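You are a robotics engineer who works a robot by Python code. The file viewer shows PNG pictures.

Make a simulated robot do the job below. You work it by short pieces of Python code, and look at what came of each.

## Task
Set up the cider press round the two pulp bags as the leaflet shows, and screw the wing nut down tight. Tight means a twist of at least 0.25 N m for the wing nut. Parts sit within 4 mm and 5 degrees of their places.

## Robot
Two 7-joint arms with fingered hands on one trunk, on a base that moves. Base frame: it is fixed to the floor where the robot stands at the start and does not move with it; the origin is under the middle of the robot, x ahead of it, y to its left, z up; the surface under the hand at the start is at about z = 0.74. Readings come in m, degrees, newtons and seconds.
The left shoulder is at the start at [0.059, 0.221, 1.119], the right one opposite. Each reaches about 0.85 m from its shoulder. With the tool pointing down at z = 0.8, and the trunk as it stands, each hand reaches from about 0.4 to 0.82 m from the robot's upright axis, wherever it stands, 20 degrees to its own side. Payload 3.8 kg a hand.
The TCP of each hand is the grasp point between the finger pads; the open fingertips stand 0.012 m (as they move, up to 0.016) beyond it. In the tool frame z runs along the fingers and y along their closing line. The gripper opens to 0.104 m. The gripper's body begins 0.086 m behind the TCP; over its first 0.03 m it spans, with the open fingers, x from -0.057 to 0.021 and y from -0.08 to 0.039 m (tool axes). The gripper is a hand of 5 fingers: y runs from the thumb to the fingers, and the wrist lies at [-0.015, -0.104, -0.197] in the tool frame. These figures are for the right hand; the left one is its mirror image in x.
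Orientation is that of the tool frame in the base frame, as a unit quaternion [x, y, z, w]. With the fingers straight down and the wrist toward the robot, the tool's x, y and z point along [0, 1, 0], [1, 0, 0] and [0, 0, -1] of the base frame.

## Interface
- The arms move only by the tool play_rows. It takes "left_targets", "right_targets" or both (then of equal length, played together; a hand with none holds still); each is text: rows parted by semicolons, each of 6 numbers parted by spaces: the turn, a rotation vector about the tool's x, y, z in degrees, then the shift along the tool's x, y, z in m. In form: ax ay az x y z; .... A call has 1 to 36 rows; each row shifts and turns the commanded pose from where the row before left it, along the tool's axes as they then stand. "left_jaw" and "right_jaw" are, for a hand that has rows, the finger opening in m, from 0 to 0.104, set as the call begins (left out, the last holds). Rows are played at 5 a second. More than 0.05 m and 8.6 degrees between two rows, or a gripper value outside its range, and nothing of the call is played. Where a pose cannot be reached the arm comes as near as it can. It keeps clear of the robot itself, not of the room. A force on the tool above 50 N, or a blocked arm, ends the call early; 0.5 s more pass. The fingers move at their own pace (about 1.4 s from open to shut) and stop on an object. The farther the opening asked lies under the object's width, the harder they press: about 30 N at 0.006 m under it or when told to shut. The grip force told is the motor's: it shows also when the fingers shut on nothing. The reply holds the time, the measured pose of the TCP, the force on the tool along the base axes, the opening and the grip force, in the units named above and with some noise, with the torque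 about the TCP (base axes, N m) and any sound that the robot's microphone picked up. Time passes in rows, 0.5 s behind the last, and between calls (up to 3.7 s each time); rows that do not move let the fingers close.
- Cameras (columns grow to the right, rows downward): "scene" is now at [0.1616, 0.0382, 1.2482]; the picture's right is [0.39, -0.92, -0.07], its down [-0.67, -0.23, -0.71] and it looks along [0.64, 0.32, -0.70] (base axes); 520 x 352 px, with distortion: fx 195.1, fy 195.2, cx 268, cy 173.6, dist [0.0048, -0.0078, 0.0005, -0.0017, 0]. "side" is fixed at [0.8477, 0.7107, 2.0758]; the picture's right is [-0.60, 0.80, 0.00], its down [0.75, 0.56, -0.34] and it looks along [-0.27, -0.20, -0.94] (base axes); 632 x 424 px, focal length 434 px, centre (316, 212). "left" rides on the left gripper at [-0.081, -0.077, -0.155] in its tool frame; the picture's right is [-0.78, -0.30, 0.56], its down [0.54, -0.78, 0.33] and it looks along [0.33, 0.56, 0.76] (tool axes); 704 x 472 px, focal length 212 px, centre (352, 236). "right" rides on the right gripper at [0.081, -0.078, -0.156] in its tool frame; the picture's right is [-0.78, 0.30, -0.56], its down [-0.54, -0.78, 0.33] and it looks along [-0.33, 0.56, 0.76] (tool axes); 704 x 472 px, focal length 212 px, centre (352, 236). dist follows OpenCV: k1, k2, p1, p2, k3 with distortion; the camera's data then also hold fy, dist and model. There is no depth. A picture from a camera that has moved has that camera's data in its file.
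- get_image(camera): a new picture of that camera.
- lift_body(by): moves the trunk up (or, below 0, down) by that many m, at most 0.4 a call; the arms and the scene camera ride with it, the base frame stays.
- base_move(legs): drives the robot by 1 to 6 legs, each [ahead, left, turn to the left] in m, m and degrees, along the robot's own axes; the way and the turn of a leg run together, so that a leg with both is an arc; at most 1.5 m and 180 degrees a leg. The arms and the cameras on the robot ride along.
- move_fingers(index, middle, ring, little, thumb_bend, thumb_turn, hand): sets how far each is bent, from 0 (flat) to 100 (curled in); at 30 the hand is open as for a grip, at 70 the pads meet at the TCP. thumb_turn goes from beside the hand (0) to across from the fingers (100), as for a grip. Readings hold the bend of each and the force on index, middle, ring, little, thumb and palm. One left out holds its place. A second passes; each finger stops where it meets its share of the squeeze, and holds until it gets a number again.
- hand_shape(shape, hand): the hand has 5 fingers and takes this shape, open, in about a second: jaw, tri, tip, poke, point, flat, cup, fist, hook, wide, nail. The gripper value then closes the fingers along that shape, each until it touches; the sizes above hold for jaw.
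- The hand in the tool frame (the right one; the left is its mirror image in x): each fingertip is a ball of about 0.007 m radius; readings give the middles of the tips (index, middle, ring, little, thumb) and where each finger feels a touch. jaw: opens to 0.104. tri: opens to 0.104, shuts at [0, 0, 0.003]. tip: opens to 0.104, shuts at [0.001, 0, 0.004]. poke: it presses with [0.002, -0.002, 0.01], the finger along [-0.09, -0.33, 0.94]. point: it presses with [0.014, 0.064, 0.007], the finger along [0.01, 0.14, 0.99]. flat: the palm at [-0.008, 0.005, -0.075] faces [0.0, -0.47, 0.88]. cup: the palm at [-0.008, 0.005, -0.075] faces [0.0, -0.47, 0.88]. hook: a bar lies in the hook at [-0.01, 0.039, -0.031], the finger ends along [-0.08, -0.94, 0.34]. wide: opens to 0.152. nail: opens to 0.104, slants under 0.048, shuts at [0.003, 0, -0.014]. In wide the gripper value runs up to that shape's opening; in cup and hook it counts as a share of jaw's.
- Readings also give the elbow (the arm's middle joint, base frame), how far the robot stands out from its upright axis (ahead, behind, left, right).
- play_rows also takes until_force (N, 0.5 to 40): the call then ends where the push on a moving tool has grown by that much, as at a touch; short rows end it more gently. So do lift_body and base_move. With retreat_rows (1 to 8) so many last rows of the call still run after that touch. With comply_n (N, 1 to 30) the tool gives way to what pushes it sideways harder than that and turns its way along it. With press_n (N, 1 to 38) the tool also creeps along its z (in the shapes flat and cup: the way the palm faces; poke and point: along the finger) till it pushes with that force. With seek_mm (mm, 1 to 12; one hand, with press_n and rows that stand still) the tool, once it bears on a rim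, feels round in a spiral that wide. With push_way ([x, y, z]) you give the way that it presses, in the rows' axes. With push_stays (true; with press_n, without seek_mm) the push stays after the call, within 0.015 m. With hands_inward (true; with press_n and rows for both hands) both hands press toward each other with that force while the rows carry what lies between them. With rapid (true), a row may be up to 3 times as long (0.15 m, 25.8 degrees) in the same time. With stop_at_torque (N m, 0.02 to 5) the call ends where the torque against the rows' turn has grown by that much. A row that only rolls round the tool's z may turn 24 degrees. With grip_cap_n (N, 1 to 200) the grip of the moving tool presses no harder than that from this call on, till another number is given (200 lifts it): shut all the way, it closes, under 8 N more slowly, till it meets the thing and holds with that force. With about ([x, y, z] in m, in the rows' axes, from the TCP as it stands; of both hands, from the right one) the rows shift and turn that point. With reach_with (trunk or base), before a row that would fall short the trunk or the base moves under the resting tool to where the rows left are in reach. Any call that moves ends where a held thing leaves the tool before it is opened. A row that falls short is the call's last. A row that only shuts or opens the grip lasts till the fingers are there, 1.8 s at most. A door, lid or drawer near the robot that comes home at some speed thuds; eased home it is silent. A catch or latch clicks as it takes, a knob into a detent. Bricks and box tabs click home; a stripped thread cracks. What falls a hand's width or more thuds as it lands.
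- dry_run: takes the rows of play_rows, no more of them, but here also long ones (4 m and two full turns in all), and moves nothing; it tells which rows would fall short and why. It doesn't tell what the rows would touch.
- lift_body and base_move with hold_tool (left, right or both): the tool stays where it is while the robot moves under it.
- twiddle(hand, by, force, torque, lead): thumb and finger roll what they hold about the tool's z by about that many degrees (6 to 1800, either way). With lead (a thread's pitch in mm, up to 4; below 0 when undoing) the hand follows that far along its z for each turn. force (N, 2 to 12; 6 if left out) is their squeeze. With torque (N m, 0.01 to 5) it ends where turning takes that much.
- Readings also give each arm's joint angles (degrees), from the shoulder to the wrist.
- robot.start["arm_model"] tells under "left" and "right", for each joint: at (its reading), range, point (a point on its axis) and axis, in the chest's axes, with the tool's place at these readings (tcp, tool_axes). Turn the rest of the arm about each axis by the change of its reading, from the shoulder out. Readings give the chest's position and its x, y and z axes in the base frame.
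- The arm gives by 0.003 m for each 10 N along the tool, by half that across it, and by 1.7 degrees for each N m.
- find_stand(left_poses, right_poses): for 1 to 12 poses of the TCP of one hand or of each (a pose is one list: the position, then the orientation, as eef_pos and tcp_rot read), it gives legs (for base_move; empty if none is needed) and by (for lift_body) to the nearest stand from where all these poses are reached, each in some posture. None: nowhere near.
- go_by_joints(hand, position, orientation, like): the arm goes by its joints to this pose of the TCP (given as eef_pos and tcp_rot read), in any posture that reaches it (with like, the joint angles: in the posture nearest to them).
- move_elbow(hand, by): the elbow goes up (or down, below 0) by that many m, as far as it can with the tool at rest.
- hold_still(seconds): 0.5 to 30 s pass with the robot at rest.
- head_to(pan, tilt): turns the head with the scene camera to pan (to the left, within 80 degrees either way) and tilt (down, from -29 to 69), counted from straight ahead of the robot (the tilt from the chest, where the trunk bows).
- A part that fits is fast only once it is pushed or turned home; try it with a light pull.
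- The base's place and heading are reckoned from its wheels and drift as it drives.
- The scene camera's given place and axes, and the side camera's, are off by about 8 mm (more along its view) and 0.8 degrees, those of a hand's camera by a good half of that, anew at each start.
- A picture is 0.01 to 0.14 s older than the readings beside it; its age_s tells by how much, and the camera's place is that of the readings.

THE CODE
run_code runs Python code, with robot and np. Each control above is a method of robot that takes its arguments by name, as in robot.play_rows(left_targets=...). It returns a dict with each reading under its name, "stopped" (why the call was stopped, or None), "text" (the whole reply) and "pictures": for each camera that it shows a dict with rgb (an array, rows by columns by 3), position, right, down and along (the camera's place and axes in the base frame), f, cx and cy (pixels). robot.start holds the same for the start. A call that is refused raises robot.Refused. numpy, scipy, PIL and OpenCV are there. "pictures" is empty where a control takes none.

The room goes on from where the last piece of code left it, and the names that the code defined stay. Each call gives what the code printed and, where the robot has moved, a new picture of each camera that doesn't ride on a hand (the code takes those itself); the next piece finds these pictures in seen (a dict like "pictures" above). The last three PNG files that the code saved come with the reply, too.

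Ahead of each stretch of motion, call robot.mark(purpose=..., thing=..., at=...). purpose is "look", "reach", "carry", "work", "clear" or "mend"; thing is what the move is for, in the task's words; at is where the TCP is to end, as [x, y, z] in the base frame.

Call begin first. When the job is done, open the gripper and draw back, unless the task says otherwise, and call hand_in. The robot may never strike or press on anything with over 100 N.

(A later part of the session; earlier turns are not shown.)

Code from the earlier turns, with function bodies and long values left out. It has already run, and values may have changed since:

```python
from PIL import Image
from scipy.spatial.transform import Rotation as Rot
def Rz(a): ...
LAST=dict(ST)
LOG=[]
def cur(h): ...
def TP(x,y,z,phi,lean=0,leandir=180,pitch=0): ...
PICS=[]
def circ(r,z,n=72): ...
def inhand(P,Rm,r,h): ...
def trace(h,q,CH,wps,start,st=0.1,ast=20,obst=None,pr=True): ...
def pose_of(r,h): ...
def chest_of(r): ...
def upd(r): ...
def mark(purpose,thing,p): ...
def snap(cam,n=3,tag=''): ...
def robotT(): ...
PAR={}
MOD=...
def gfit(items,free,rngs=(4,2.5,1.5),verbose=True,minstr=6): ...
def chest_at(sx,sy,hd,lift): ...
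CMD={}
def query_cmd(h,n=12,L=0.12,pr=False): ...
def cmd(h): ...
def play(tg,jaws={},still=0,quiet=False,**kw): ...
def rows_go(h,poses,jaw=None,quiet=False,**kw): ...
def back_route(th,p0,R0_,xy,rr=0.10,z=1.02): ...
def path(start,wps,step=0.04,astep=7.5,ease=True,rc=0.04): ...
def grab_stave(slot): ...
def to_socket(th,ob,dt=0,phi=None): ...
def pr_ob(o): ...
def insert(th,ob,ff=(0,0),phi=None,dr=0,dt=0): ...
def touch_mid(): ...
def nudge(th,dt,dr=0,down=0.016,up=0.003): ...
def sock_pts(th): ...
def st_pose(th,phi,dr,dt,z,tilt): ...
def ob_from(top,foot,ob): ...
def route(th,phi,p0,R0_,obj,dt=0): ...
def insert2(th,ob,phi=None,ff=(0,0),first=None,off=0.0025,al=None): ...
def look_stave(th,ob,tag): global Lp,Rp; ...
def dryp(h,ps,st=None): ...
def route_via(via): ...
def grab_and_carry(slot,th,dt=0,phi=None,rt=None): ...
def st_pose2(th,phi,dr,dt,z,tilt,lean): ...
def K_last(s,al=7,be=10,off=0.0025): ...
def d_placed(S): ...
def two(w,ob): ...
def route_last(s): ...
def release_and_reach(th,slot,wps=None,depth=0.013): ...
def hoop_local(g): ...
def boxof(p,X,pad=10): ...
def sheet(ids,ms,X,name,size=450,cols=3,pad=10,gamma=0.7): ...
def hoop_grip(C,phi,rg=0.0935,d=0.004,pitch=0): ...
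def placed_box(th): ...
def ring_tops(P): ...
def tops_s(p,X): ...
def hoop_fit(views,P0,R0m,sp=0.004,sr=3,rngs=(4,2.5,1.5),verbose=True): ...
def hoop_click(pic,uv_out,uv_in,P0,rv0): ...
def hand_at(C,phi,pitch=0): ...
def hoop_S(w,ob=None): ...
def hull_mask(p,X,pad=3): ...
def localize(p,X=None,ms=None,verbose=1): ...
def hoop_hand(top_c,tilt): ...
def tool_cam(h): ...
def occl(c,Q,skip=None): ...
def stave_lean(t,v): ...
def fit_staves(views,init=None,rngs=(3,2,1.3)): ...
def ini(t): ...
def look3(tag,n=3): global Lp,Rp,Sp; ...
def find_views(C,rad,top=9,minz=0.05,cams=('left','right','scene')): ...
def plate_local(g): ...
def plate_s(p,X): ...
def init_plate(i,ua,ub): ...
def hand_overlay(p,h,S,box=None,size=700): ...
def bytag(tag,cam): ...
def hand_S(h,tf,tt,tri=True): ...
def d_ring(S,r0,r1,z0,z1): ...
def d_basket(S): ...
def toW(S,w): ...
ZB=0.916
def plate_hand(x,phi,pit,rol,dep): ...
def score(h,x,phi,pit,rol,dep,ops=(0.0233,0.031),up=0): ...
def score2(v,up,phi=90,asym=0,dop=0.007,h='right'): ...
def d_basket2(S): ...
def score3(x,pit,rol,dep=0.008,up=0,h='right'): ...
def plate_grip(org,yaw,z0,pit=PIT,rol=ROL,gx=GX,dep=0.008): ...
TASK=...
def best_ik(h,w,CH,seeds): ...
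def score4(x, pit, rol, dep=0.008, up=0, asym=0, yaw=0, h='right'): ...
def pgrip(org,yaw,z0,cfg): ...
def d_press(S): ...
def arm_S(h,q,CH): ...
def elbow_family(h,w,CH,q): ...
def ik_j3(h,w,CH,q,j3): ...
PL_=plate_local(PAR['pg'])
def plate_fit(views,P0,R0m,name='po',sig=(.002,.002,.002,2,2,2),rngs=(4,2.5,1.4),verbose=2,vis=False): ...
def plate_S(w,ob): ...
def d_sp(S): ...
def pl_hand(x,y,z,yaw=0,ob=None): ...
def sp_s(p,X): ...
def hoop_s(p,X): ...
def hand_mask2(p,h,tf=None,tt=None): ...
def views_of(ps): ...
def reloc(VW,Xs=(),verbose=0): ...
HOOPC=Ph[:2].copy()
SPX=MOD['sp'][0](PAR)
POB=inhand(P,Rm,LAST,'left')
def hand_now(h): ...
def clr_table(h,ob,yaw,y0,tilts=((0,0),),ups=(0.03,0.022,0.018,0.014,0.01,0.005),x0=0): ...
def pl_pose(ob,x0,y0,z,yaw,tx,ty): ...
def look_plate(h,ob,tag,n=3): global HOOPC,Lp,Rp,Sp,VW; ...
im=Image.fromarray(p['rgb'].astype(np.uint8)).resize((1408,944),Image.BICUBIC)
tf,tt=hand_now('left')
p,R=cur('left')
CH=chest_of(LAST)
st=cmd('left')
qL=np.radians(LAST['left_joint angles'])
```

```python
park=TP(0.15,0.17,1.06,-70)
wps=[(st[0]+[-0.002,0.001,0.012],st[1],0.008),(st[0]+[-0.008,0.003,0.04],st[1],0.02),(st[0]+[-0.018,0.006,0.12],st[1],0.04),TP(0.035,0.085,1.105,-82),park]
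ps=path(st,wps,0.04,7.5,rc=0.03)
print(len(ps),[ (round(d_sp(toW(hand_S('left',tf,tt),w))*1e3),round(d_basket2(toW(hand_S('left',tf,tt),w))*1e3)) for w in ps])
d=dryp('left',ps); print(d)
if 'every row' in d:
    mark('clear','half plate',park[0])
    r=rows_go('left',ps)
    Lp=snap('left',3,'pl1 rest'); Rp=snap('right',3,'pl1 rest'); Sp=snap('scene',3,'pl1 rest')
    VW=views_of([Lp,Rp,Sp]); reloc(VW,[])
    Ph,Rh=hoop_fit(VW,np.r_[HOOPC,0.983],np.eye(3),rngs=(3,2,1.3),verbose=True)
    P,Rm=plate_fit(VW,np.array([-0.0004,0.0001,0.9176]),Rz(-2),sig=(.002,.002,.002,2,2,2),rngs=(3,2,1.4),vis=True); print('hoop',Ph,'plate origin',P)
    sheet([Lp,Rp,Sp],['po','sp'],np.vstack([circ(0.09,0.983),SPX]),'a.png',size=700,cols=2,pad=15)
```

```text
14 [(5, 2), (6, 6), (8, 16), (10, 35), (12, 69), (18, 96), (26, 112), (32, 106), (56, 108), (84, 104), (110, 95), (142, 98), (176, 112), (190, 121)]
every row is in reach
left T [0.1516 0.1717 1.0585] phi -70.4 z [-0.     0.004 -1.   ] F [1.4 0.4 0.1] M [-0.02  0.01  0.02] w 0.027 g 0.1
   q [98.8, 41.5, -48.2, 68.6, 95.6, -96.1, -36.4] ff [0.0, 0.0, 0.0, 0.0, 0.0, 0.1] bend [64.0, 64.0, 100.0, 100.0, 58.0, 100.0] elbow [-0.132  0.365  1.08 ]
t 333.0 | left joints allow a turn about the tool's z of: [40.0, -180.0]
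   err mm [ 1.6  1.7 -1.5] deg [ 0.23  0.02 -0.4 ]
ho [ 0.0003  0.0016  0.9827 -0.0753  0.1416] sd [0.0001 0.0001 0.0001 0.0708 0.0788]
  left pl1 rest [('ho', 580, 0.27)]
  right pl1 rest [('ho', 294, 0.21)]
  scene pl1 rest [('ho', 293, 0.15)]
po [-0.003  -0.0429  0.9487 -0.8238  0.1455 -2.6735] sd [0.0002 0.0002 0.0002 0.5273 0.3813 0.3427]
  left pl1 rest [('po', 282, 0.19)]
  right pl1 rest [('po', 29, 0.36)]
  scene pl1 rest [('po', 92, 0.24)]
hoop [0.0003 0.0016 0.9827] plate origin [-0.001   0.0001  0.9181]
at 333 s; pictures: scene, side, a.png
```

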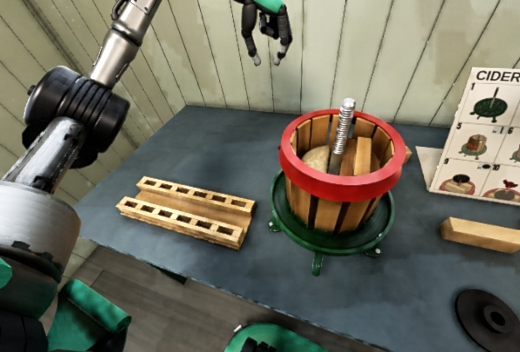

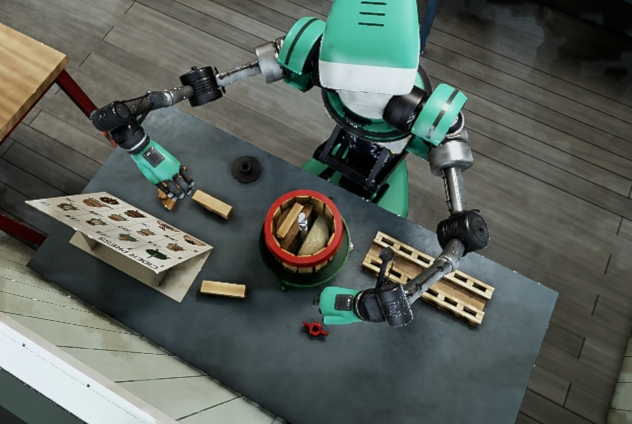

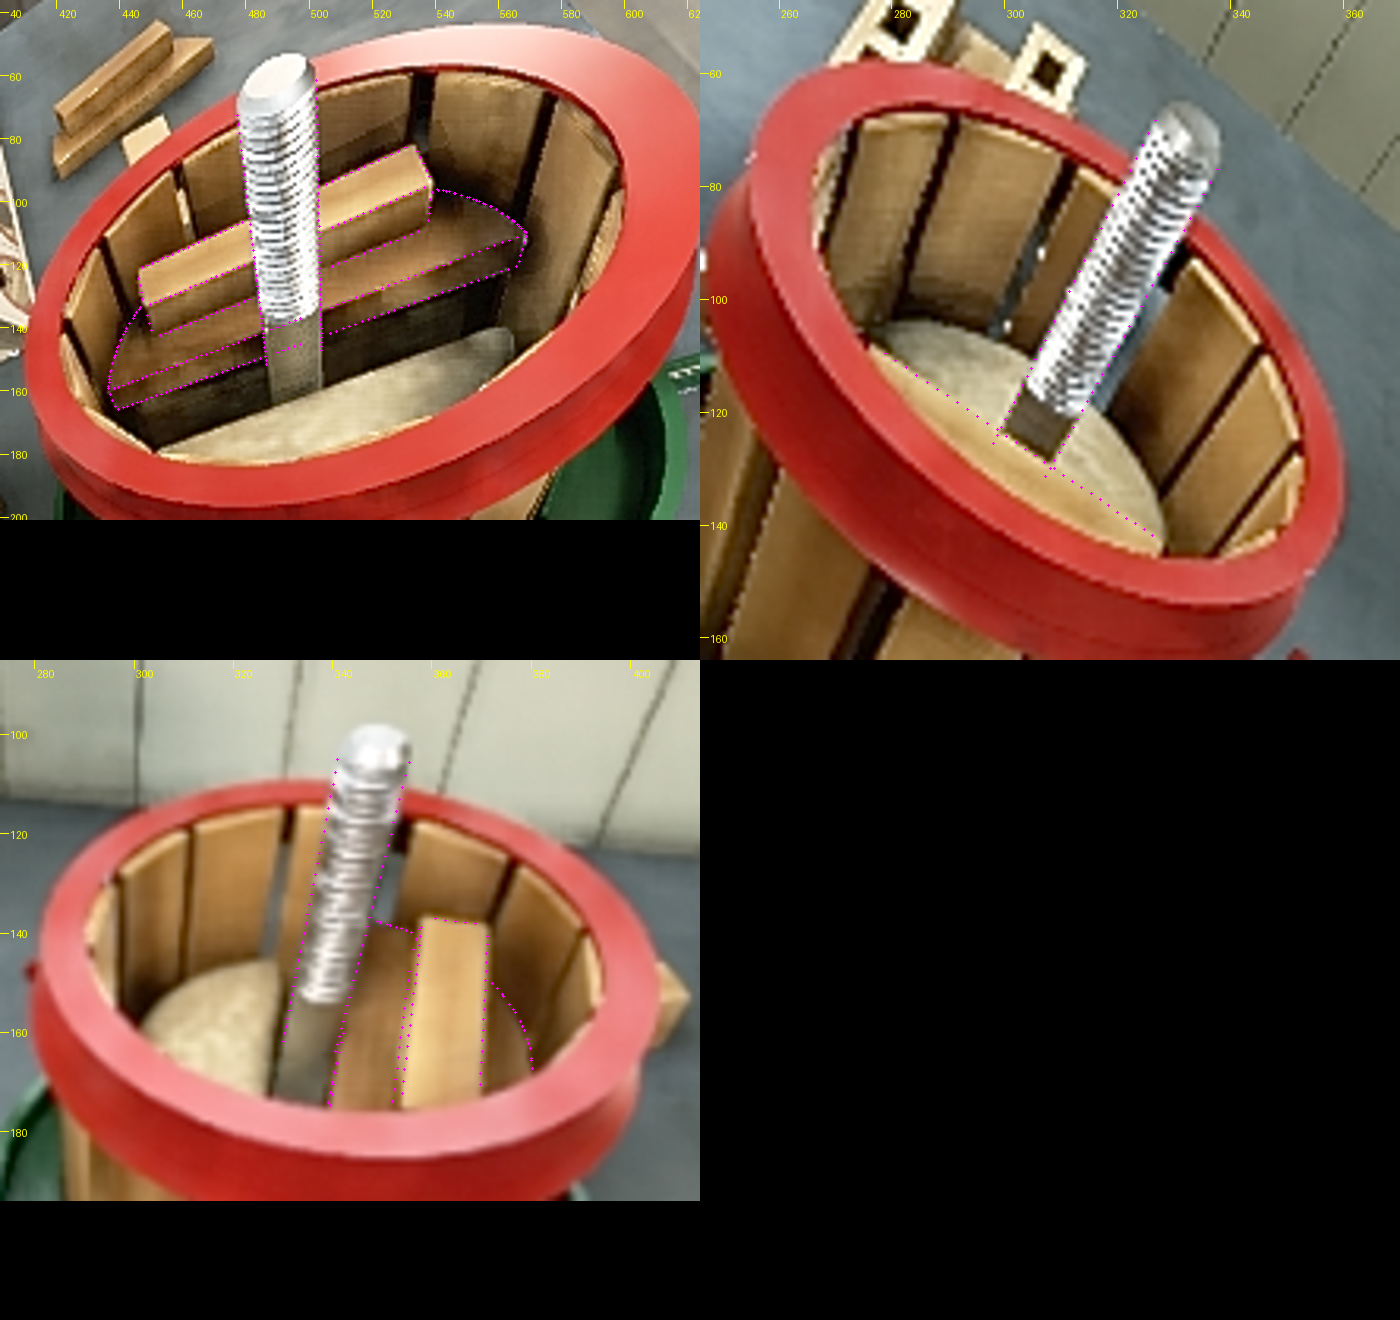

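```python
PL1=PAR['po'].copy()
cfg=(-90,-0.011,-8,19,0.0085)
org=np.r_[PAR['pr'][:2],0.7397]; yaw=PAR['pr'][2]
wg=pgrip(org,yaw,0.7397,cfg); print(wg)
wpre=(wg[0]+[0,0,0.065],wg[1])
ob2=(wg[1].T@(org-wg[0]),wg[1].T@Rz(yaw))
whov=pl_hand(0,0.005,0.997,180,ob2); wlow=pl_hand(0,0,ZB+0.016,180,ob2); print(whov[0],wlow[0],whov[1][:,2])
rb=robotT(); print(rb)
stR=cmd('right'); qR=np.radians(LAST['right_joint angles'])
for lift in (-0.035,0,0.03,0.06):
    CHl=chest_at(rb[0],rb[1],rb[2],lift)
    q0=qR
    a=trace('right',q0,CHl,[TP(0.04,-0.42,0.96,0),wpre,wg],stR,pr=False)
    mid=pl_hand(-0.02,-0.28,1.03,100,ob2); top=pl_hand(0,0.012,1.075,180,ob2)
    b=trace('right',a[0],CHl,[wpre,mid,top,whov,wlow],wg,pr=False)
    print(lift,np.degrees(a[0]).round(),a[1:],np.degrees(b[0]).round(),b[1:])
```

```text
(array([ 0.0139, -0.4992,  0.7726]), array([[ 0.9141,  0.2095,  0.3473],
       [ 0.2419, -0.9689, -0.0521],
       [ 0.3256,  0.1316, -0.9363]]))
[0.012  0.0481 1.0299] [0.012  0.0431 0.9649] [-0.3224  0.1392 -0.9363]
[-0.4735 -0.0048 -4.6988]
-0.035 [ 56.  80. -64. 114.  25. -77. 125.] (np.float64(0.0), 19, np.float64(0.402)) [ 89.  15. -61.  76. 110. -83. -28.] (np.float64(0.0), 16, np.float64(0.14))
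0 [ 44.  73. -57. 106.  20. -75. 124.] (np.float64(0.0), 22, np.float64(0.402)) [ 83.  14. -62.  72. 108. -82. -33.] (np.float64(0.0), 19, np.float64(0.14))
0.03 [ 35.  67. -51. 101.  15. -73. 122.] (np.float64(0.0), 25, np.float64(0.402)) [ 78.  13. -62.  68. 106. -81. -37.] (np.float64(0.0), 21, np.float64(0.14))
0.06 [ 27.  60. -44.  94.   9. -71. 119.] (np.float64(0.0), 27, np.float64(0.402)) [ 74.  11. -63.  64. 104. -80. -41.] (np.float64(0.0), 24, np.float64(0.14))
at 333 s; pictures: none, as the robot has not moved
```

```python
ps=path(stR,[wpre],0.04,7.8)
d=dryp('right',ps+[wg]); print(len(ps),d)
def d_leaf(S):
    a=np.array([0.1339,0.7441]); b=np.array([0.2851,1.0045]); u=(b-a)/np.linalg.norm(b-a); n=np.array([-u[1],u[0]])
    t=(S[:,[0,2]]-a)@u; dn=(S[:,[0,2]]-a)@n; dt=np.maximum(np.maximum(-t,t-np.linalg.norm(b-a)),0); dy=np.maximum(np.maximum(S[:,1]+0.2587,-0.68-S[:,1]),0)
    return (np.sqrt(dn**2+dt**2+dy**2)-S[:,3]).min()
print([round(d_leaf(toW(hand_S('right',0.028,0.028),w)),3) for w in ps])
if 'every row' in d:
    mark('reach','half plate',wg[0])
    r=upd(robot.hand_shape(shape='tri',hand='right'))
    r=rows_go('right',ps,jaw=0.042)
    Rp=snap('right',3,'pr pre')
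    VW=views_of([Rp]); 
    gfit([(VW[0],['rim','tab','A','B','leaf'])],[VW[0]['key']],rngs=(3,2,1.5),verbose=2)
    print(PAR['pr'])
    sheet([Rp],['pr','A'],MOD['pr'][0](PAR),'a.png',size=900,cols=1,pad=60)
```

```text
21 every row is in reach
[np.float64(0.2), np.float64(0.194), np.float64(0.188), np.float64(0.183), np.float64(0.178), np.float64(0.173), np.float64(0.169), np.float64(0.165), np.float64(0.161), np.float64(0.158), np.float64(0.156), np.float64(0.152), np.float64(0.148), np.float64(0.145), np.float64(0.142), np.float64(0.14), np.float64(0.137), np.float64(0.136), np.float64(0.134), np.float64(0.133), np.float64(0.132)]
right T [ 0.0147 -0.4987  0.8369] phi -77.7 z [ 0.347 -0.049 -0.937] F [-0.3 -0.2 -0.4] M [ 0.02 -0.03 -0.02] w 0.0397 g 0.1
   q [36.6, 79.5, -32.1, 117.8, 29.8, -84.7, 114.7] ff [0.0, 0.0, 0.1, 0.1, 0.1, 0.0] bend [54.0, 54.0, 95.0, 96.0, 55.0, 100.0] elbow [-0.392 -0.52   1.024]
t 338.8 | right joints allow a turn about the tool's z of: [80.0, -360.0]
   err mm [ 0.8  0.4 -0.7] deg [0.14 0.04 0.05]
pic140612100930048 [ 0.0004  0.0028 -0.0018 -0.0297  0.0666  0.0008] sd [0.0003 0.0005 0.0004 0.0761 0.0779 0.058 ]
  right pr pre [('tab', 9, 0.52), ('A', 168, 0.12), ('leaf', 198, 0.06)]
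[ 0.0145 -0.4544 14.8209]
at 339 s; pictures: scene, side, a.png
```

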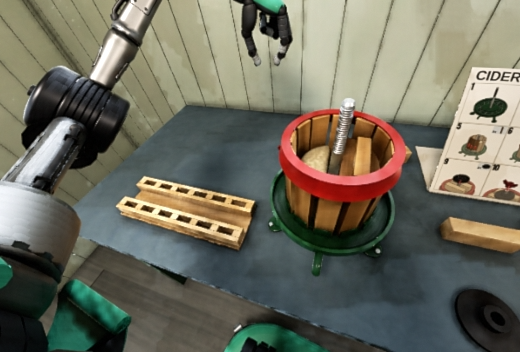

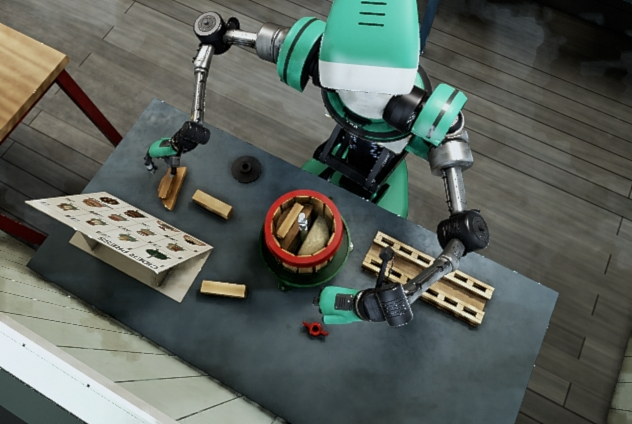

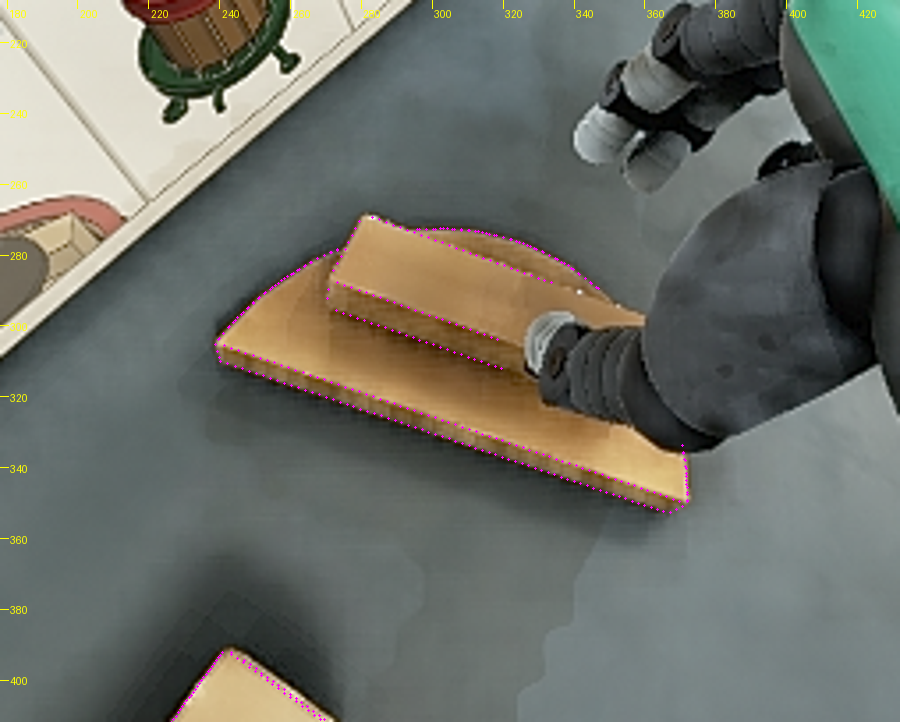

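```python
off=np.array([0,-0.002,0.001])-np.array([0.0008,0.0004,-0.0007])*0.7
wg2=(wg[0]+off,wg[1])
ps=path(cmd('right'),[((wg2[0]+[0,0,0.012]),wg2[1],0.025),(wg2[0],wg2[1],0.008)],0.025,7.5,rc=0.005)
print(len(ps))
r=rows_go('right',ps)
if not r['stopped'] and abs(r['right_contact_force'][2])<2.5:
    r=play({'right':[wg2]},{'right':0.0},grip_cap_n=15)
    print(r['right_fingertips'],r.get('right_touch'))
    Rp=snap('right',3,'pr grip'); VW=views_of([Rp])
    gfit([(VW[0],['tab','A','leaf'])],[VW[0]['key']],rngs=(3,2,1.5),verbose=2)
    P,Rm=plate_fit(VW,org,Rz(yaw),sig=(.003,.003,.0005,1,1,3),rngs=(4,2.5,1.4)); print(P)
    sheet([Rp],['po'],MOD['po'][0](PAR),'a.png',size=900,cols=1,pad=40)
```

```text
5
right T [ 0.0116 -0.5019  0.7754] phi -77.6 z [ 0.347 -0.049 -0.937] F [-1.   0.9  2.1] M [ 0.02 -0.02  0.  ] w 0.0397 g 0.1
   q [31.9, 75.8, -35.6, 113.6, 22.5, -79.5, 118.5] ff [0.1, 0.1, 0.0, 0.0, 1.8, 0.0] bend [54.0, 54.0, 95.0, 96.0, 55.0, 100.0] elbow [-0.394 -0.515  1.   ]
t 340.1 | right joints allow a turn about the tool's z of: [80.0, -360.0]
   err mm [-1.8 -0.5  1.3] deg [0.13 0.05 0.16]
right T [ 0.0131 -0.5008  0.7731] phi -77.6 z [ 0.345 -0.047 -0.938] F [ 0.2 -0.4 -0.5] M [ 0.04 -0.01 -0.01] w 0.0186 g 15.1
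   q [31.9, 75.8, -35.6, 113.6, 22.4, -79.5, 118.5] ff [6.9, 5.2, 0.0, 0.1, 12.3, 0.0] bend [64.0, 64.0, 97.0, 97.0, 61.0, 100.0] elbow [-0.394 -0.515  1.   ]
t 341.4 | right joints allow a turn about the tool's z of: [80.0, -360.0]
   err mm [-0.3  0.6 -1. ] deg [0.23 0.16 0.18]
[[0.0095, 0.0149, 0.0036], [-0.009, 0.0153, 0.0038], [-0.0245, -0.0068, -0.0577], [-0.0362, -0.0075, -0.0633], [0.0003, -0.0186, 0.0034]] [[0.0092, 0.01, 0.0048], [-0.0088, 0.0115, 0.0023], None, None, [0.0001, -0.0142, 0.003]]
pic140612101028992 [ 0.0011  0.0021  0.0006 -0.1057  0.1177 -0.1135] sd [0.0006 0.0006 0.0009 0.0842 0.1    0.0671]
  right pr grip [('tab', 25, 0.36), ('leaf', 182, 0.09)]
po [ 0.0263 -0.4979  0.7699 -0.0407  0.2579 15.6448] sd [0.0003 0.0002 0.0003 0.2757 0.4623 0.1953]
  right pr grip [('po', 319, 0.17)]
[ 0.0144 -0.4561  0.7399]
at 341 s; pictures: scene, side, a.png
```

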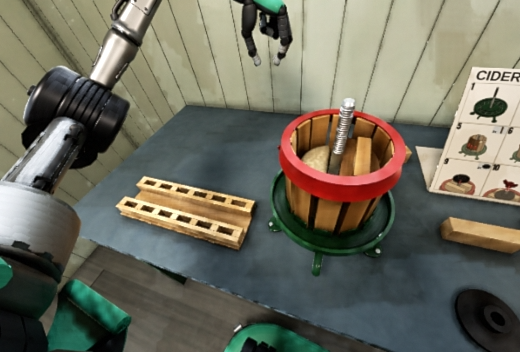

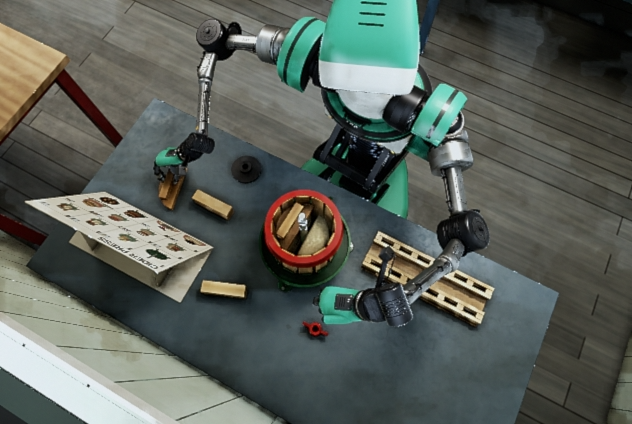

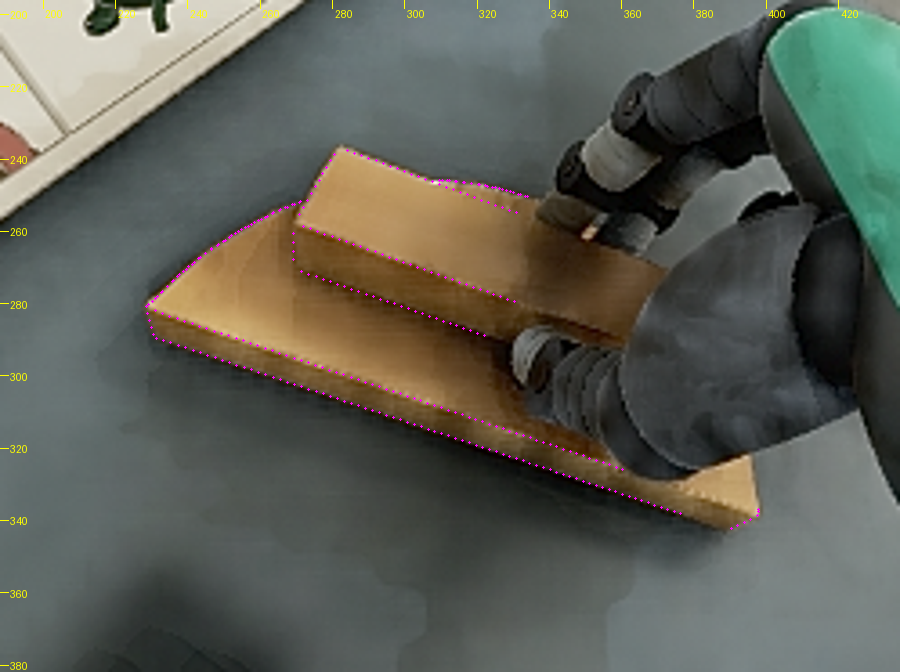

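```python
ob2=inhand(P-np.array([0.0011,0.0021,0.0]),Rm,LAST,'right')
stR=cmd('right'); qR=np.radians(LAST['right_joint angles']); CH=chest_of(LAST)
tfR,ttR=hand_now('right')
whov=pl_hand(0,0.005,0.997,180,ob2)
mid=pl_hand(0.0,-0.27,1.02,100,ob2); top0=pl_hand(0,-0.08,1.085,160,ob2); top=pl_hand(0,0.012,1.085,180,ob2)
wps=[(stR[0]+[0,0,0.02],stR[1],0.012),(stR[0]+[0,0.005,0.09],stR[1],0.035),mid,top0,top,(pl_hand(0,0.008,1.04,180,ob2)[0],whov[1],0.03),(whov[0],whov[1],0.025)]
ps=path(stR,wps,0.04,7.5,rc=0.03)
SL=toW(hand_S('left',0.02,0.02),cur('left'))
def dSS(A,B): return (np.linalg.norm(A[:,None,:3]-B[None,:,:3],axis=2)-A[:,None,3]-B[None,:,3]).min()
print(len(ps))
for w in ps:
    S=toW(hand_S('right',tfR,ttR),w); Sp_=plate_S(w,ob2)
    print(w[0].round(3),'hand press %.0f plate press %.0f sp %.0f leaf %.0f L %.0f'%(d_press(S).min()*1e3,d_press(Sp_).min()*1e3,d_sp(Sp_)*1e3,min(d_leaf(S),d_leaf(Sp_))*1e3,dSS(np.vstack([S,Sp_]),SL)*1e3))
print(dryp('right',ps)); print(trace('right',qR,CH,wps,stR,pr=False))
```

```text
30
[ 0.013 -0.501  0.781] hand press 239 plate press 318 sp 448 leaf 43 L 533
[ 0.013 -0.501  0.797] hand press 246 plate press 318 sp 448 leaf 48 L 529
[ 0.013 -0.499  0.826] hand press 245 plate press 316 sp 446 leaf 62 L 521
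[ 0.014 -0.494  0.858] hand press 245 plate press 309 sp 439 leaf 78 L 512
[ 0.016 -0.479  0.879] hand press 247 plate press 287 sp 417 leaf 91 L 498
[ 0.018 -0.459  0.896] hand press 238 plate press 260 sp 388 leaf 102 L 484
[ 0.021 -0.44   0.913] hand press 230 plate press 235 sp 360 leaf 113 L 473
[ 0.023 -0.42   0.929] hand press 226 plate press 214 sp 333 leaf 123 L 464
[ 0.026 -0.4    0.946] hand press 225 plate press 196 sp 308 leaf 133 L 457
[ 0.029 -0.381  0.963] hand press 227 plate press 183 sp 284 leaf 143 L 452
[ 0.031 -0.361  0.979] hand press 231 plate press 165 sp 261 leaf 153 L 431
[ 0.034 -0.342  0.996] hand press 221 plate press 144 sp 241 leaf 162 L 412
[ 0.036 -0.322  1.013] hand press 205 plate press 125 sp 222 leaf 170 L 394
[ 0.039 -0.303  1.029] hand press 191 plate press 108 sp 204 leaf 178 L 377
[ 0.041 -0.282  1.046] hand press 175 plate press 96 sp 189 leaf 185 L 359
[ 0.041 -0.258  1.058] hand press 156 plate press 84 sp 170 leaf 192 L 340
[ 0.039 -0.23   1.066] hand press 135 plate press 70 sp 147 leaf 198 L 318
[ 0.037 -0.201  1.074] hand press 118 plate press 63 sp 124 leaf 206 L 298
[ 0.035 -0.173  1.082] hand press 107 plate press 66 sp 101 leaf 215 L 276
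[ 0.033 -0.144  1.09 ] hand press 103 plate press 73 sp 78 leaf 226 L 255
[ 0.03  -0.116  1.098] hand press 96 plate press 54 sp 55 leaf 237 L 233
[ 0.028 -0.087  1.106] hand press 76 plate press 34 sp 34 leaf 249 L 212
[ 0.026 -0.059  1.114] hand press 63 plate press 25 sp 25 leaf 266 L 187
[ 0.022 -0.026  1.118] hand press 56 plate press 29 sp 29 leaf 290 L 158
[0.018 0.011 1.118] hand press 49 plate press 29 sp 29 leaf 319 L 128
[0.013 0.041 1.114] hand press 47 plate press 24 sp 24 leaf 332 L 97
[0.012 0.051 1.093] hand press 32 plate press 11 sp 11 leaf 321 L 84
[0.012 0.048 1.065] hand press 14 plate press 8 sp 9 leaf 301 L 84
[0.012 0.047 1.04 ] hand press 7 plate press 6 sp 7 leaf 284 L 86
[0.012 0.046 1.03 ] hand press 6 plate press 6 sp 6 leaf 278 L 86
every row is in reach
(array([ 1.6926,  0.211 , -1.0349,  1.2497,  1.9728, -1.509 , -0.4179]), np.float64(0.0), 17, np.float64(0.174))
at 341 s; pictures: scene, side
```

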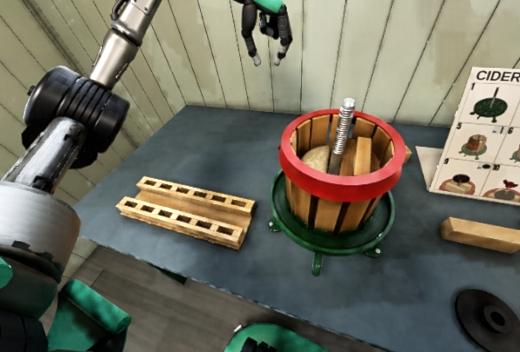

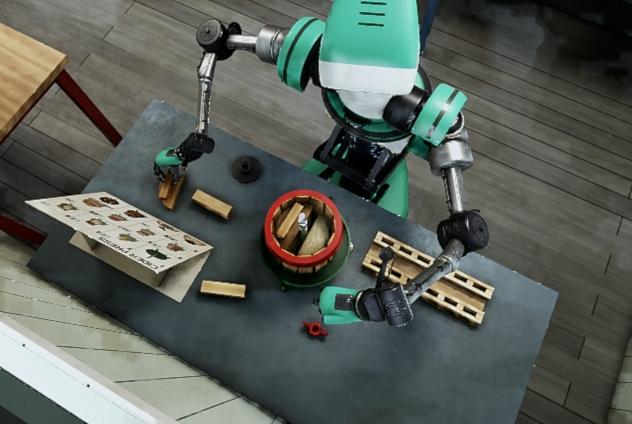

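```python
whov=pl_hand(0,0.007,0.997,180,ob2)
mark('carry','half plate',pl_hand(0,0,ZB+0.016,180,ob2)[0])
r=rows_go('right',[(stR[0]+[0,0,0.007],stR[1]),(stR[0]+[0,0,0.022],stR[1]),(stR[0]+[0,0.002,0.045],stR[1])])
Rp=snap('right',2,'pr up'); VW=views_of([Rp]); p,R=cur('right')
P,Rm=plate_fit(VW,p+R@ob2[0],R@ob2[1],sig=(.002,.002,.002,3,3,2),rngs=(4,2.5,1.4)); ob3=inhand(P,Rm,LAST,'right')
print(ob2[0],ob3[0],Rot.from_matrix(ob2[1].T@ob3[1]).as_rotvec(degrees=True))
sheet([Rp],['po'],MOD['po'][0](PAR),'b.png',size=700,cols=1,pad=40)
if not r['stopped'] and np.degrees(Rot.from_matrix(ob2[1].T@ob3[1]).magnitude())<4 and np.linalg.norm(ob2[0]-ob3[0])<0.005:
    top=pl_hand(0,0.016,1.085,180,ob2)
    wps=[(stR[0]+[0,0.008,0.10],stR[1],0.035),mid,top0,top,(pl_hand(0,0.011,1.04,180,ob2)[0],whov[1],0.03),(whov[0],whov[1],0.025)]
    ps=path(cmd('right'),wps,0.04,7.5,rc=0.03)
    r=rows_go('right',ps)
    P,Rm=look_plate('right',ob3,'pl2 hover')
```

```text
right T [ 0.0125 -0.4997  0.8183] phi -77.6 z [ 0.347 -0.049 -0.937] F [ 0.5  0.1 -0.6] M [-0.03  0.01 -0.02] w 0.0178 g 15.1
   q [34.2, 78.8, -32.2, 117.2, 27.8, -83.3, 115.9] ff [7.5, 6.4, 0.0, 0.0, 13.8, 0.0] bend [64.0, 64.0, 100.0, 100.0, 62.0, 100.0] elbow [-0.396 -0.52   1.018]
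t 342.5 | right joints allow a turn about the tool's z of: [80.0, -360.0]
   err mm [-0.8 -0.3 -0.8] deg [0.13 0.05 0.16]
po [ 0.0266 -0.4953  0.8169 -1.0559  0.9816 15.3615] sd [0.0003 0.0002 0.0004 0.3148 0.5254 0.219 ]
  right pr up [('po', 324, 0.19)]
[-0.0001 -0.0455  0.0292] [ 0.0027 -0.0481  0.0284] [-0.6495  1.0527 -0.2667]
right T [0.0126 0.0483 1.0293] phi 86.9 z [-0.327  0.139 -0.935] F [ 0.2  0.4 -0.5] M [-0.01 -0.04  0.  ] w 0.0177 g 15.0
   q [91.8, 8.1, -50.8, 70.9, 104.7, -91.4, -22.5] ff [7.4, 6.3, 0.0, 0.0, 13.8, 0.0] bend [64.0, 64.0, 100.0, 100.0, 61.0, 100.0] elbow [-0.131 -0.276  1.039]
t 348.6 | right joints allow a turn about the tool's z of: [160.0, -40.0]
   err mm [ 0.8  0.3 -0.8] deg [0.12 0.15 0.25]
po [ -0.002    0.0485   1.0265   1.4501  -2.4175 178.9124] sd [0.0001 0.0001 0.0001 0.1888 0.1534 0.0923]
  left pl2 hover [('po', 388, 0.29)]
  right pl2 hover [('po', 288, 0.19)]
  scene pl2 hover [('po', 165, 0.21)]
hoop [-0.0001  0.0012  0.9828] plate origin [-0.0015  0.0058  0.9954]
at 349 s; pictures: scene, side, b.png, a.png
```

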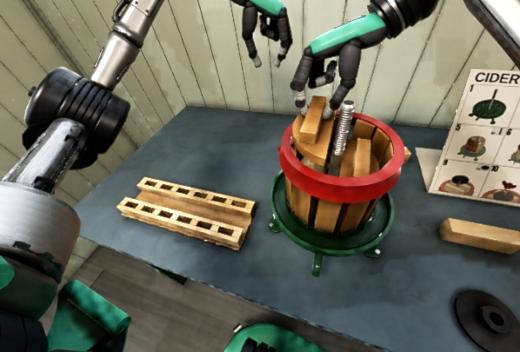

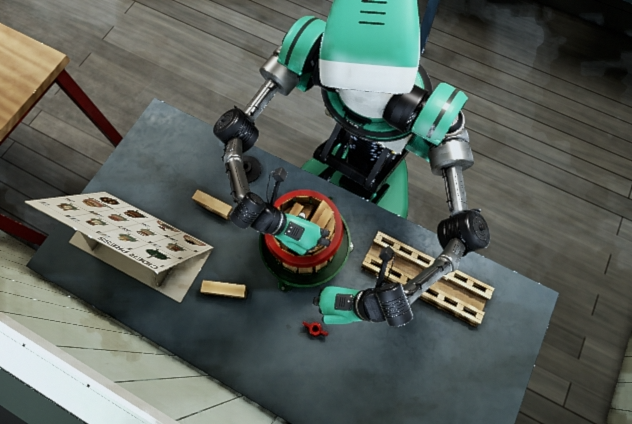

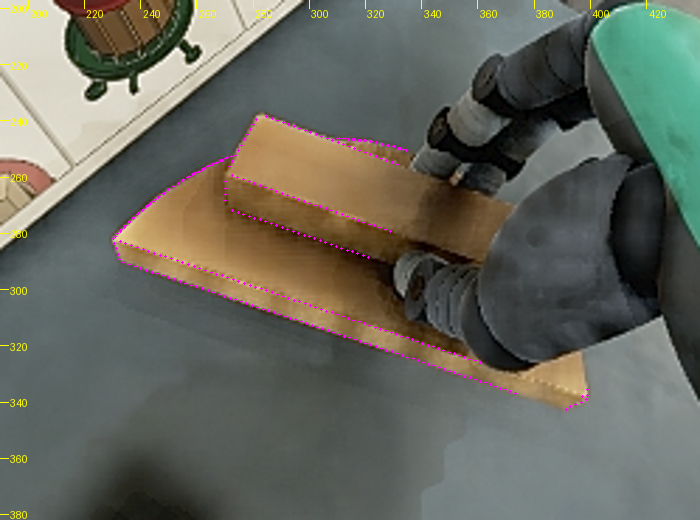

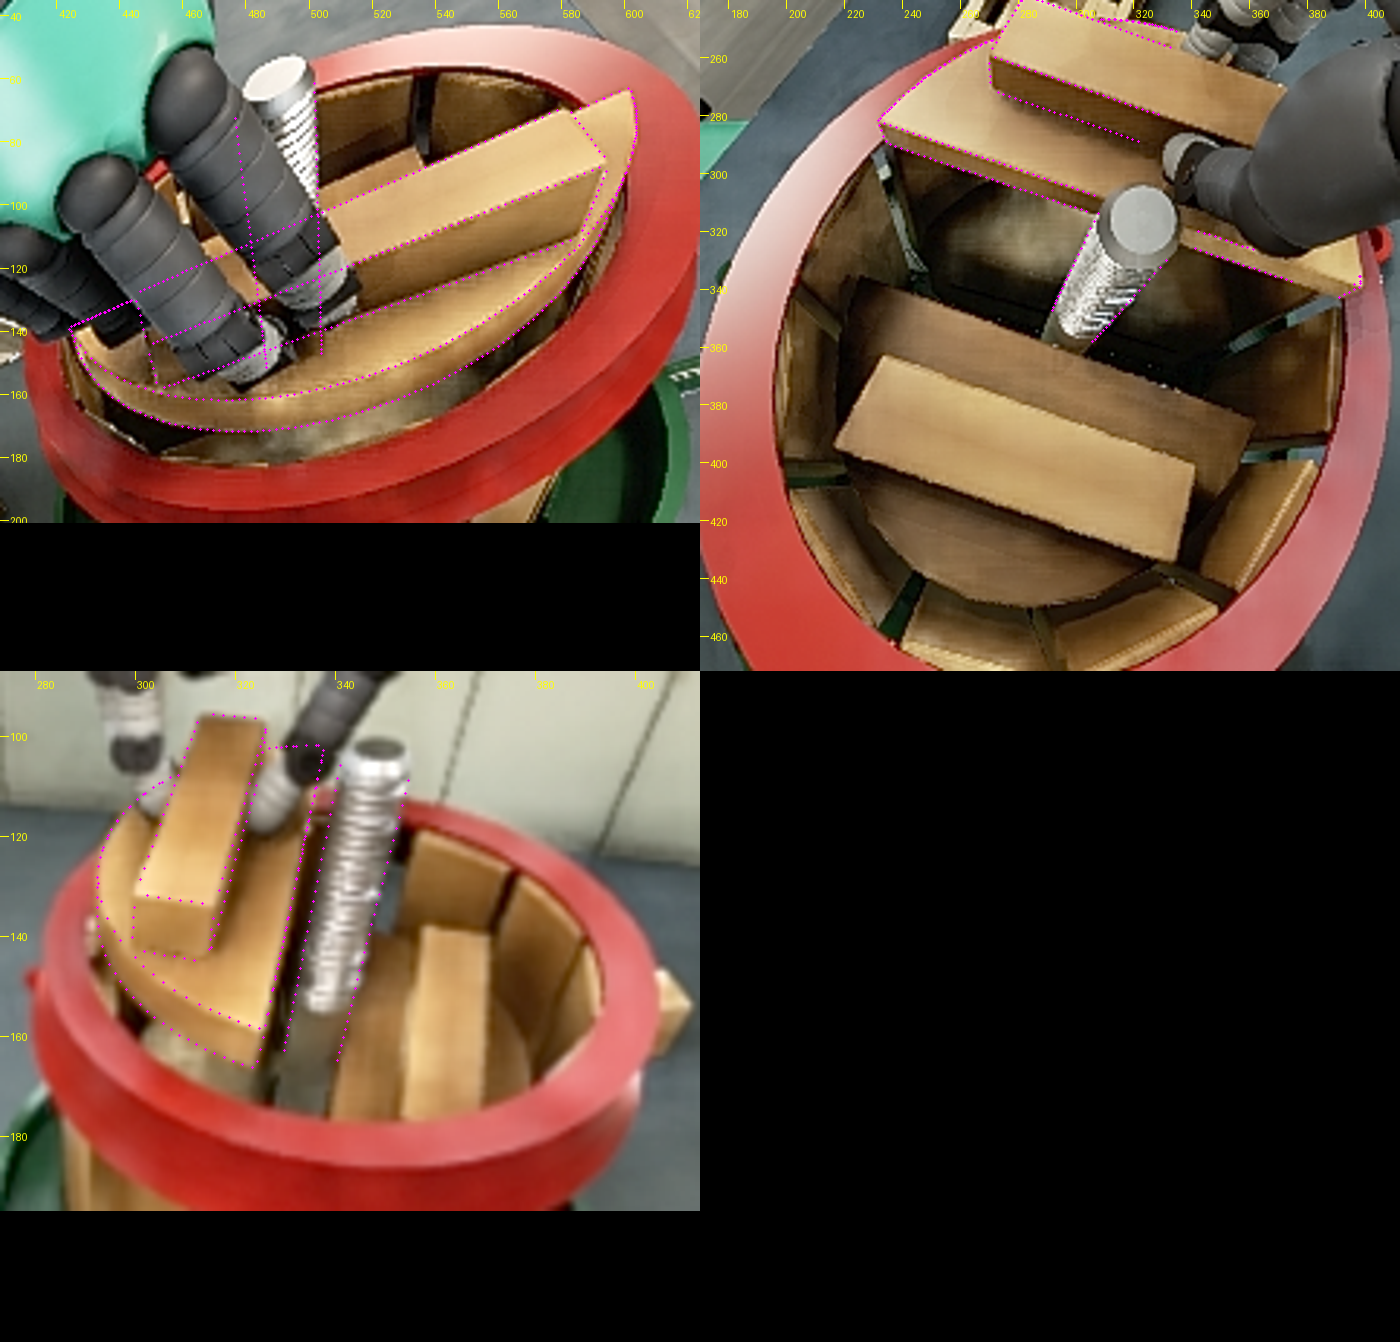

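```python
P2,Rm2=P.copy(),Rm.copy(); ob4=inhand(P2,Rm2,LAST,'right')
for v in VW: print(v['cam'],PAR[v['key']].round(4))
X2=PL_@Rm2.T+P2
P1,Rm1=plate_fit([hull_mask(VW[1],X2,3),hull_mask(VW[2],X2,2)],np.array([-0.001,0.0001,0.918]),Rz(-2.6),name='p1',sig=(.002,.002,.002,2,2,2),rngs=(3,2,1.4),vis=True); print(P1)
sheet([Rp],['p1','sp'],MOD['p1'][0](PAR),'a.png',size=900,cols=1,pad=30)
clr_table('right',ob4,180,0.001,tilts=((0,0),(2,0),(-2,0),(0,-2),(0,2)))
clr_table('right',ob4,180,0.0,tilts=((0,0),(2,0),(-2,0),(0,-2),(0,2)))
```

```text
left [-0.0003  0.0004 -0.0002 -0.0003 -0.0002 -0.0009]
right [ 0.0002 -0.0005 -0.0002  0.0003  0.0014  0.0033]
scene [-0.0006 -0.0001  0.0001 -0.0008  0.0008  0.0013]
p1 [-0.0027 -0.0437  0.949   0.315   0.2772 -2.4572] sd [0.0002 0.0001 0.0003 0.1991 0.4139 0.085 ]
  right pl2 hover [('p1', 474, 0.25)]
  scene pl2 hover [('p1', 92, 0.5)]
[-0.001  -0.      0.9192]
(0, 0) plate sp 2.1 30:[sp 9.1/6.0 bask 3.1 hoop 4.0] 22:[sp 9.1/6.0 bask -0.2 hoop 0.4] 18:[sp 9.1/6.0 bask -3.2 hoop -2.8] 14:[sp 9.1/6.0 bask -4.7 hoop -4.0] 10:[sp 9.1/6.0 bask -6.8 hoop -6.3] 5:[sp 9.1/6.0 bask -8.3 hoop -8.3]
(2, 0) plate sp 1.8 30:[sp 8.3/5.3 bask 4.4 hoop 5.4] 22:[sp 8.3/5.3 bask 0.6 hoop 1.0] 18:[sp 8.3/5.3 bask -2.5 hoop -2.0] 14:[sp 8.3/5.3 bask -3.8 hoop -3.4] 10:[sp 8.3/5.3 bask -6.0 hoop -5.5] 5:[sp 8.3/5.3 bask -8.1 hoop -8.1]
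(-2, 0) plate sp 1.8 30:[sp 10.1/6.7 bask 1.7 hoop 2.7] 22:[sp 10.1/6.7 bask -1.3 hoop -0.3] 18:[sp 10.1/6.7 bask -4.0 hoop -3.6] 14:[sp 10.1/6.7 bask -5.6 hoop -5.0] 10:[sp 10.1/6.7 bask -7.6 hoop -7.1] 5:[sp 10.1/6.7 bask -8.6 hoop -8.6]
(0, -2) plate sp 2.1 30:[sp 6.8/5.2 bask 3.9 hoop 4.9] 22:[sp 6.8/5.2 bask 0.7 hoop 1.6] 18:[sp 6.8/5.2 bask -0.7 hoop -0.3] 14:[sp 6.8/5.2 bask -3.1 hoop -2.5] 10:[sp 6.8/5.2 bask -4.8 hoop -4.3] 5:[sp 6.8/5.2 bask -6.0 hoop -5.9]
(0, 2) plate sp 2.1 30:[sp 10.2/6.7 bask 2.2 hoop 3.2] 22:[sp 10.2/6.7 bask -2.5 hoop -2.2] 18:[sp 10.2/6.7 bask -5.6 hoop -5.0] 14:[sp 10.2/6.7 bask -6.6 hoop -6.5] 10:[sp 10.2/6.7 bask -8.1 hoop -7.6] 5:[sp 10.2/6.7 bask -9.3 hoop -9.3]
(0, 0) plate sp 1.1 30:[sp 8.5/5.3 bask 3.9 hoop 4.9] 22:[sp 8.5/5.3 bask 0.4 hoop 0.7] 18:[sp 8.5/5.3 bask -2.8 hoop -2.3] 14:[sp 8.5/5.3 bask -4.1 hoop -3.7] 10:[sp 8.5/5.3 bask -6.3 hoop -5.8] 5:[sp 8.5/5.3 bask -8.3 hoop -8.3]
(2, 0) plate sp 0.8 30:[sp 7.7/4.6 bask 5.3 hoop 6.2] 22:[sp 7.7/4.6 bask 0.9 hoop 1.3] 18:[sp 7.7/4.6 bask -2.0 hoop -1.5] 14:[sp 7.7/4.6 bask -3.4 hoop -3.1] 10:[sp 7.7/4.6 bask -5.5 hoop -5.0] 5:[sp 7.7/4.6 bask -8.1 hoop -7.6]
(-2, 0) plate sp 0.8 30:[sp 9.4/6.0 bask 2.6 hoop 3.5] 22:[sp 9.4/6.0 bask -0.4 hoop 0.1] 18:[sp 9.4/6.0 bask -3.6 hoop -3.1] 14:[sp 9.4/6.0 bask -5.0 hoop -4.4] 10:[sp 9.4/6.0 bask -7.1 hoop -6.6] 5:[sp 9.4/6.0 bask -8.6 hoop -8.6]
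(0, -2) plate sp 1.1 30:[sp 6.5/4.5 bask 4.8 hoop 5.7] 22:[sp 6.5/4.5 bask 1.5 hoop 2.5] 18:[sp 6.5/4.5 bask -0.3 hoop 0.1] 14:[sp 6.5/4.5 bask -2.5 hoop -1.9] 10:[sp 6.5/4.5 bask -4.4 hoop -3.9] 5:[sp 6.5/4.5 bask -5.9 hoop -5.8]
(0, 2) plate sp 1.1 30:[sp 9.5/6.0 bask 3.1 hoop 4.1] 22:[sp 9.5/6.0 bask -2.2 hoop -1.9] 18:[sp 9.5/6.0 bask -5.1 hoop -4.5] 14:[sp 9.5/6.0 bask -6.5 hoop -6.3] 10:[sp 9.5/6.0 bask -7.6 hoop -7.1] 5:[sp 9.5/6.0 bask -9.3 hoop -9.3]
at 349 s; pictures: a.png
```

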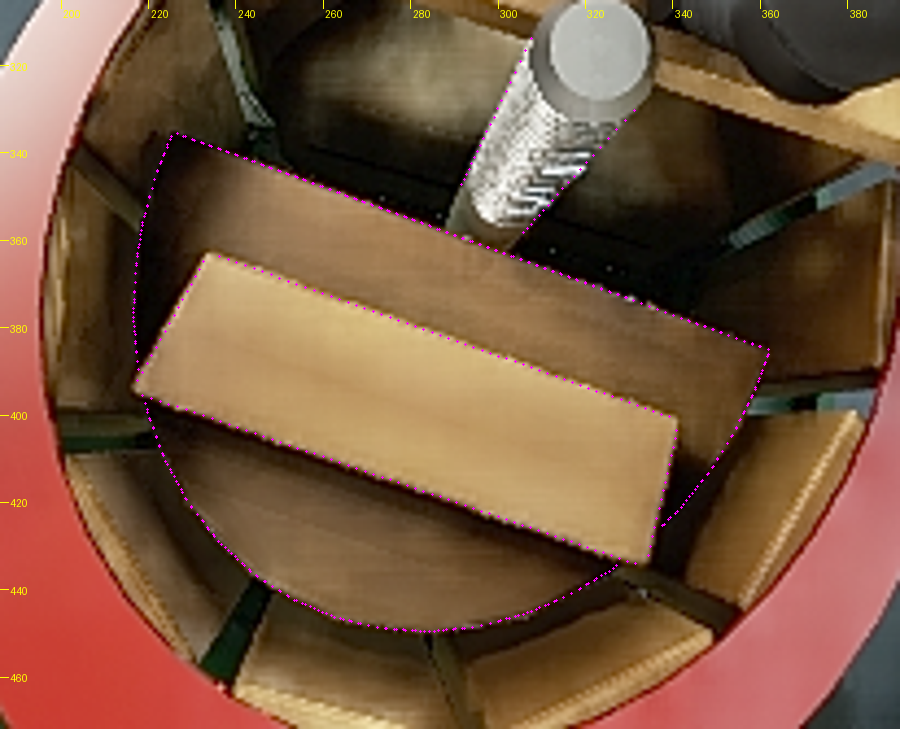

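```python
V0=views_of([PICS[166],PICS[167],PICS[168]])
s0=PICS[166]['state']; p,R=pose_of(s0,'left'); print(p,R[:,2],s0['left_fingertips'],s0['left_finger forces'],s0['left_contact_force'],s0['left_bend'])
Pq,Rq=plate_fit(V0,p+R@POB[0],R@POB[1],name='p0',sig=(.002,.002,.002,2,2,2),rngs=(3,2,1.4),vis=True); print(Pq)
s1=PICS[169]['state']; p1,R1=pose_of(s1,'left'); print(p1,s1['left_fingertips'],s1['left_finger forces'],s1['left_bend'])
t=np.array(s0['left_fingertips']); S=toW(hand_S('left',t[:2,1].mean(),-t[4,1]),(p,R)); print('model clearance at that time',d_basket2(S),d_sp(S))
for l in LOG[-16:-6]: print(l['time_s'],l['stopped'],pose_of(l,'left')[0],l['left_contact_force'],l['left_finger forces'],l['left_gripper_width'])
# which part of the right hand limits
tf,tt=hand_now('right'); w=pl_pose(ob4,0,0.0005,ZB+0.018,180,1,-1.5); S=toW(hand_S('right',tf,tt),w); H0=hand_S('right',tf,tt)
dd=np.array([d_basket2(S[i:i+1]) for i in range(len(S))]); 
for i in np.argsort(dd)[:8]: print(H0[i].round(4),S[i].round(4),round(dd[i]*1e3,1))
```

```text
[-0.0112 -0.045   0.9664] [ 0.3395 -0.1227 -0.9326] [[-0.0086, 0.0147, 0.0046], [0.0079, 0.0159, 0.0045], [0.0245, -0.0052, -0.0654], [0.0367, -0.0055, -0.0702], [0.0, -0.0188, 0.003]] [6.4, 7.0, 0.0, 0.0, 13.2, 0.0] [0.1, 0.0, -1.8] [64.0, 64.0, 100.0, 100.0, 61.0, 100.0]
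p0 [-0.0004 -0.0427  0.9636 -3.1947 -1.2007 -0.2733] sd [0.0003 0.0002 0.0003 0.4481 0.3408 0.249 ]
  left pl1 low [('p0', 125, 0.28)]
  right pl1 low [('p0', 46, 0.21)]
  scene pl1 low [('p0', 46, 0.21)]
[ 0.0005 -0.0009  0.9312]
[-0.0102 -0.0456  0.9672] [[-0.0086, 0.0147, 0.0046], [0.0079, 0.0159, 0.0045], [0.0245, -0.0052, -0.0654], [0.0365, -0.0058, -0.0703], [0.0003, -0.0233, 0.0043]] [0.0, 0.3, 0.0, 0.0, 0.1, 0.0] [64.0, 64.0, 100.0, 100.0, 61.0, 100.0]
model clearance at that time 0.0012149525287017578 0.0023298395827437146
312.0 None [0.1373 0.1675 1.0907] [0.0, -0.4, 0.4] [0.1, 0.0, 0.1, 0.0, 0.1, 0.0] 0.0422
315.7 None [0.1384 0.1681 0.8904] [-0.3, -0.1, 0.1] [0.1, 0.1, 0.0, 0.0, 0.0, 0.0] 0.0422
317.4 None [ 0.2524 -0.0113  0.8296] [0.3, 0.0, -0.1] [0.0, 0.0, 0.0, 0.0, 0.0, 0.0] 0.0422
318.9 None [ 0.2663 -0.0173  0.7727] [-0.1, -0.3, -0.7] [0.1, 0.0, 0.0, 0.0, 0.1, 0.0] 0.0422
320.6 None [ 0.2663 -0.0171  0.7724] [-0.2, 0.3, -0.4] [6.3, 6.8, 0.0, 0.0, 12.9, 0.1] 0.0196
321.9 None [ 0.2647 -0.0173  0.8373] [0.1, -0.3, -0.8] [6.4, 6.8, 0.1, 0.1, 13.3, 0.0] 0.0189
325.3 None [-0.0117 -0.0529  1.0297] [0.4, 0.2, -0.6] [6.2, 6.6, 0.0, 0.0, 13.0, 0.1] 0.0189
328.4 None [-0.0112 -0.045   0.9664] [0.1, 0.0, -1.8] [6.4, 7.0, 0.0, 0.0, 13.2, 0.0] 0.0189
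329.7 None [-0.0102 -0.0456  0.9672] [-0.6, -0.3, -0.3] [0.0, 0.3, 0.0, 0.0, 0.1, 0.0] 0.0245
333.0 None [0.1516 0.1717 1.0585] [1.3, 0.6, 0.1] [0.0, 0.0, 0.0, 0.0, 0.0, 0.1] 0.027
[-0.039  0.008 -0.037  0.008] [0.0637 0.0474 0.9885 0.008 ] -0.8
[-0.039  0.008 -0.037  0.008] [0.0637 0.0474 0.9885 0.008 ] -0.8
[-0.0095  0.0274 -0.018   0.008 ] [0.0302 0.0688 0.9833 0.008 ] 0.2
[-0.0095  0.0255 -0.012   0.008 ] [0.028  0.0676 0.9775 0.008 ] 1.2
[-0.0095  0.0294 -0.024   0.008 ] [0.0323 0.07   0.9891 0.008 ] 1.3
[-0.0095  0.0255 -0.012   0.007 ] [0.028  0.0676 0.9775 0.007 ] 2.2
[-0.0095  0.0314 -0.03    0.008 ] [0.0344 0.0713 0.9949 0.008 ] 4.8
[-0.039   0.0027 -0.0447  0.008 ] [0.0661 0.0411 0.9949 0.008 ] 5.4
at 349 s; pictures: none, as the robot has not moved
```

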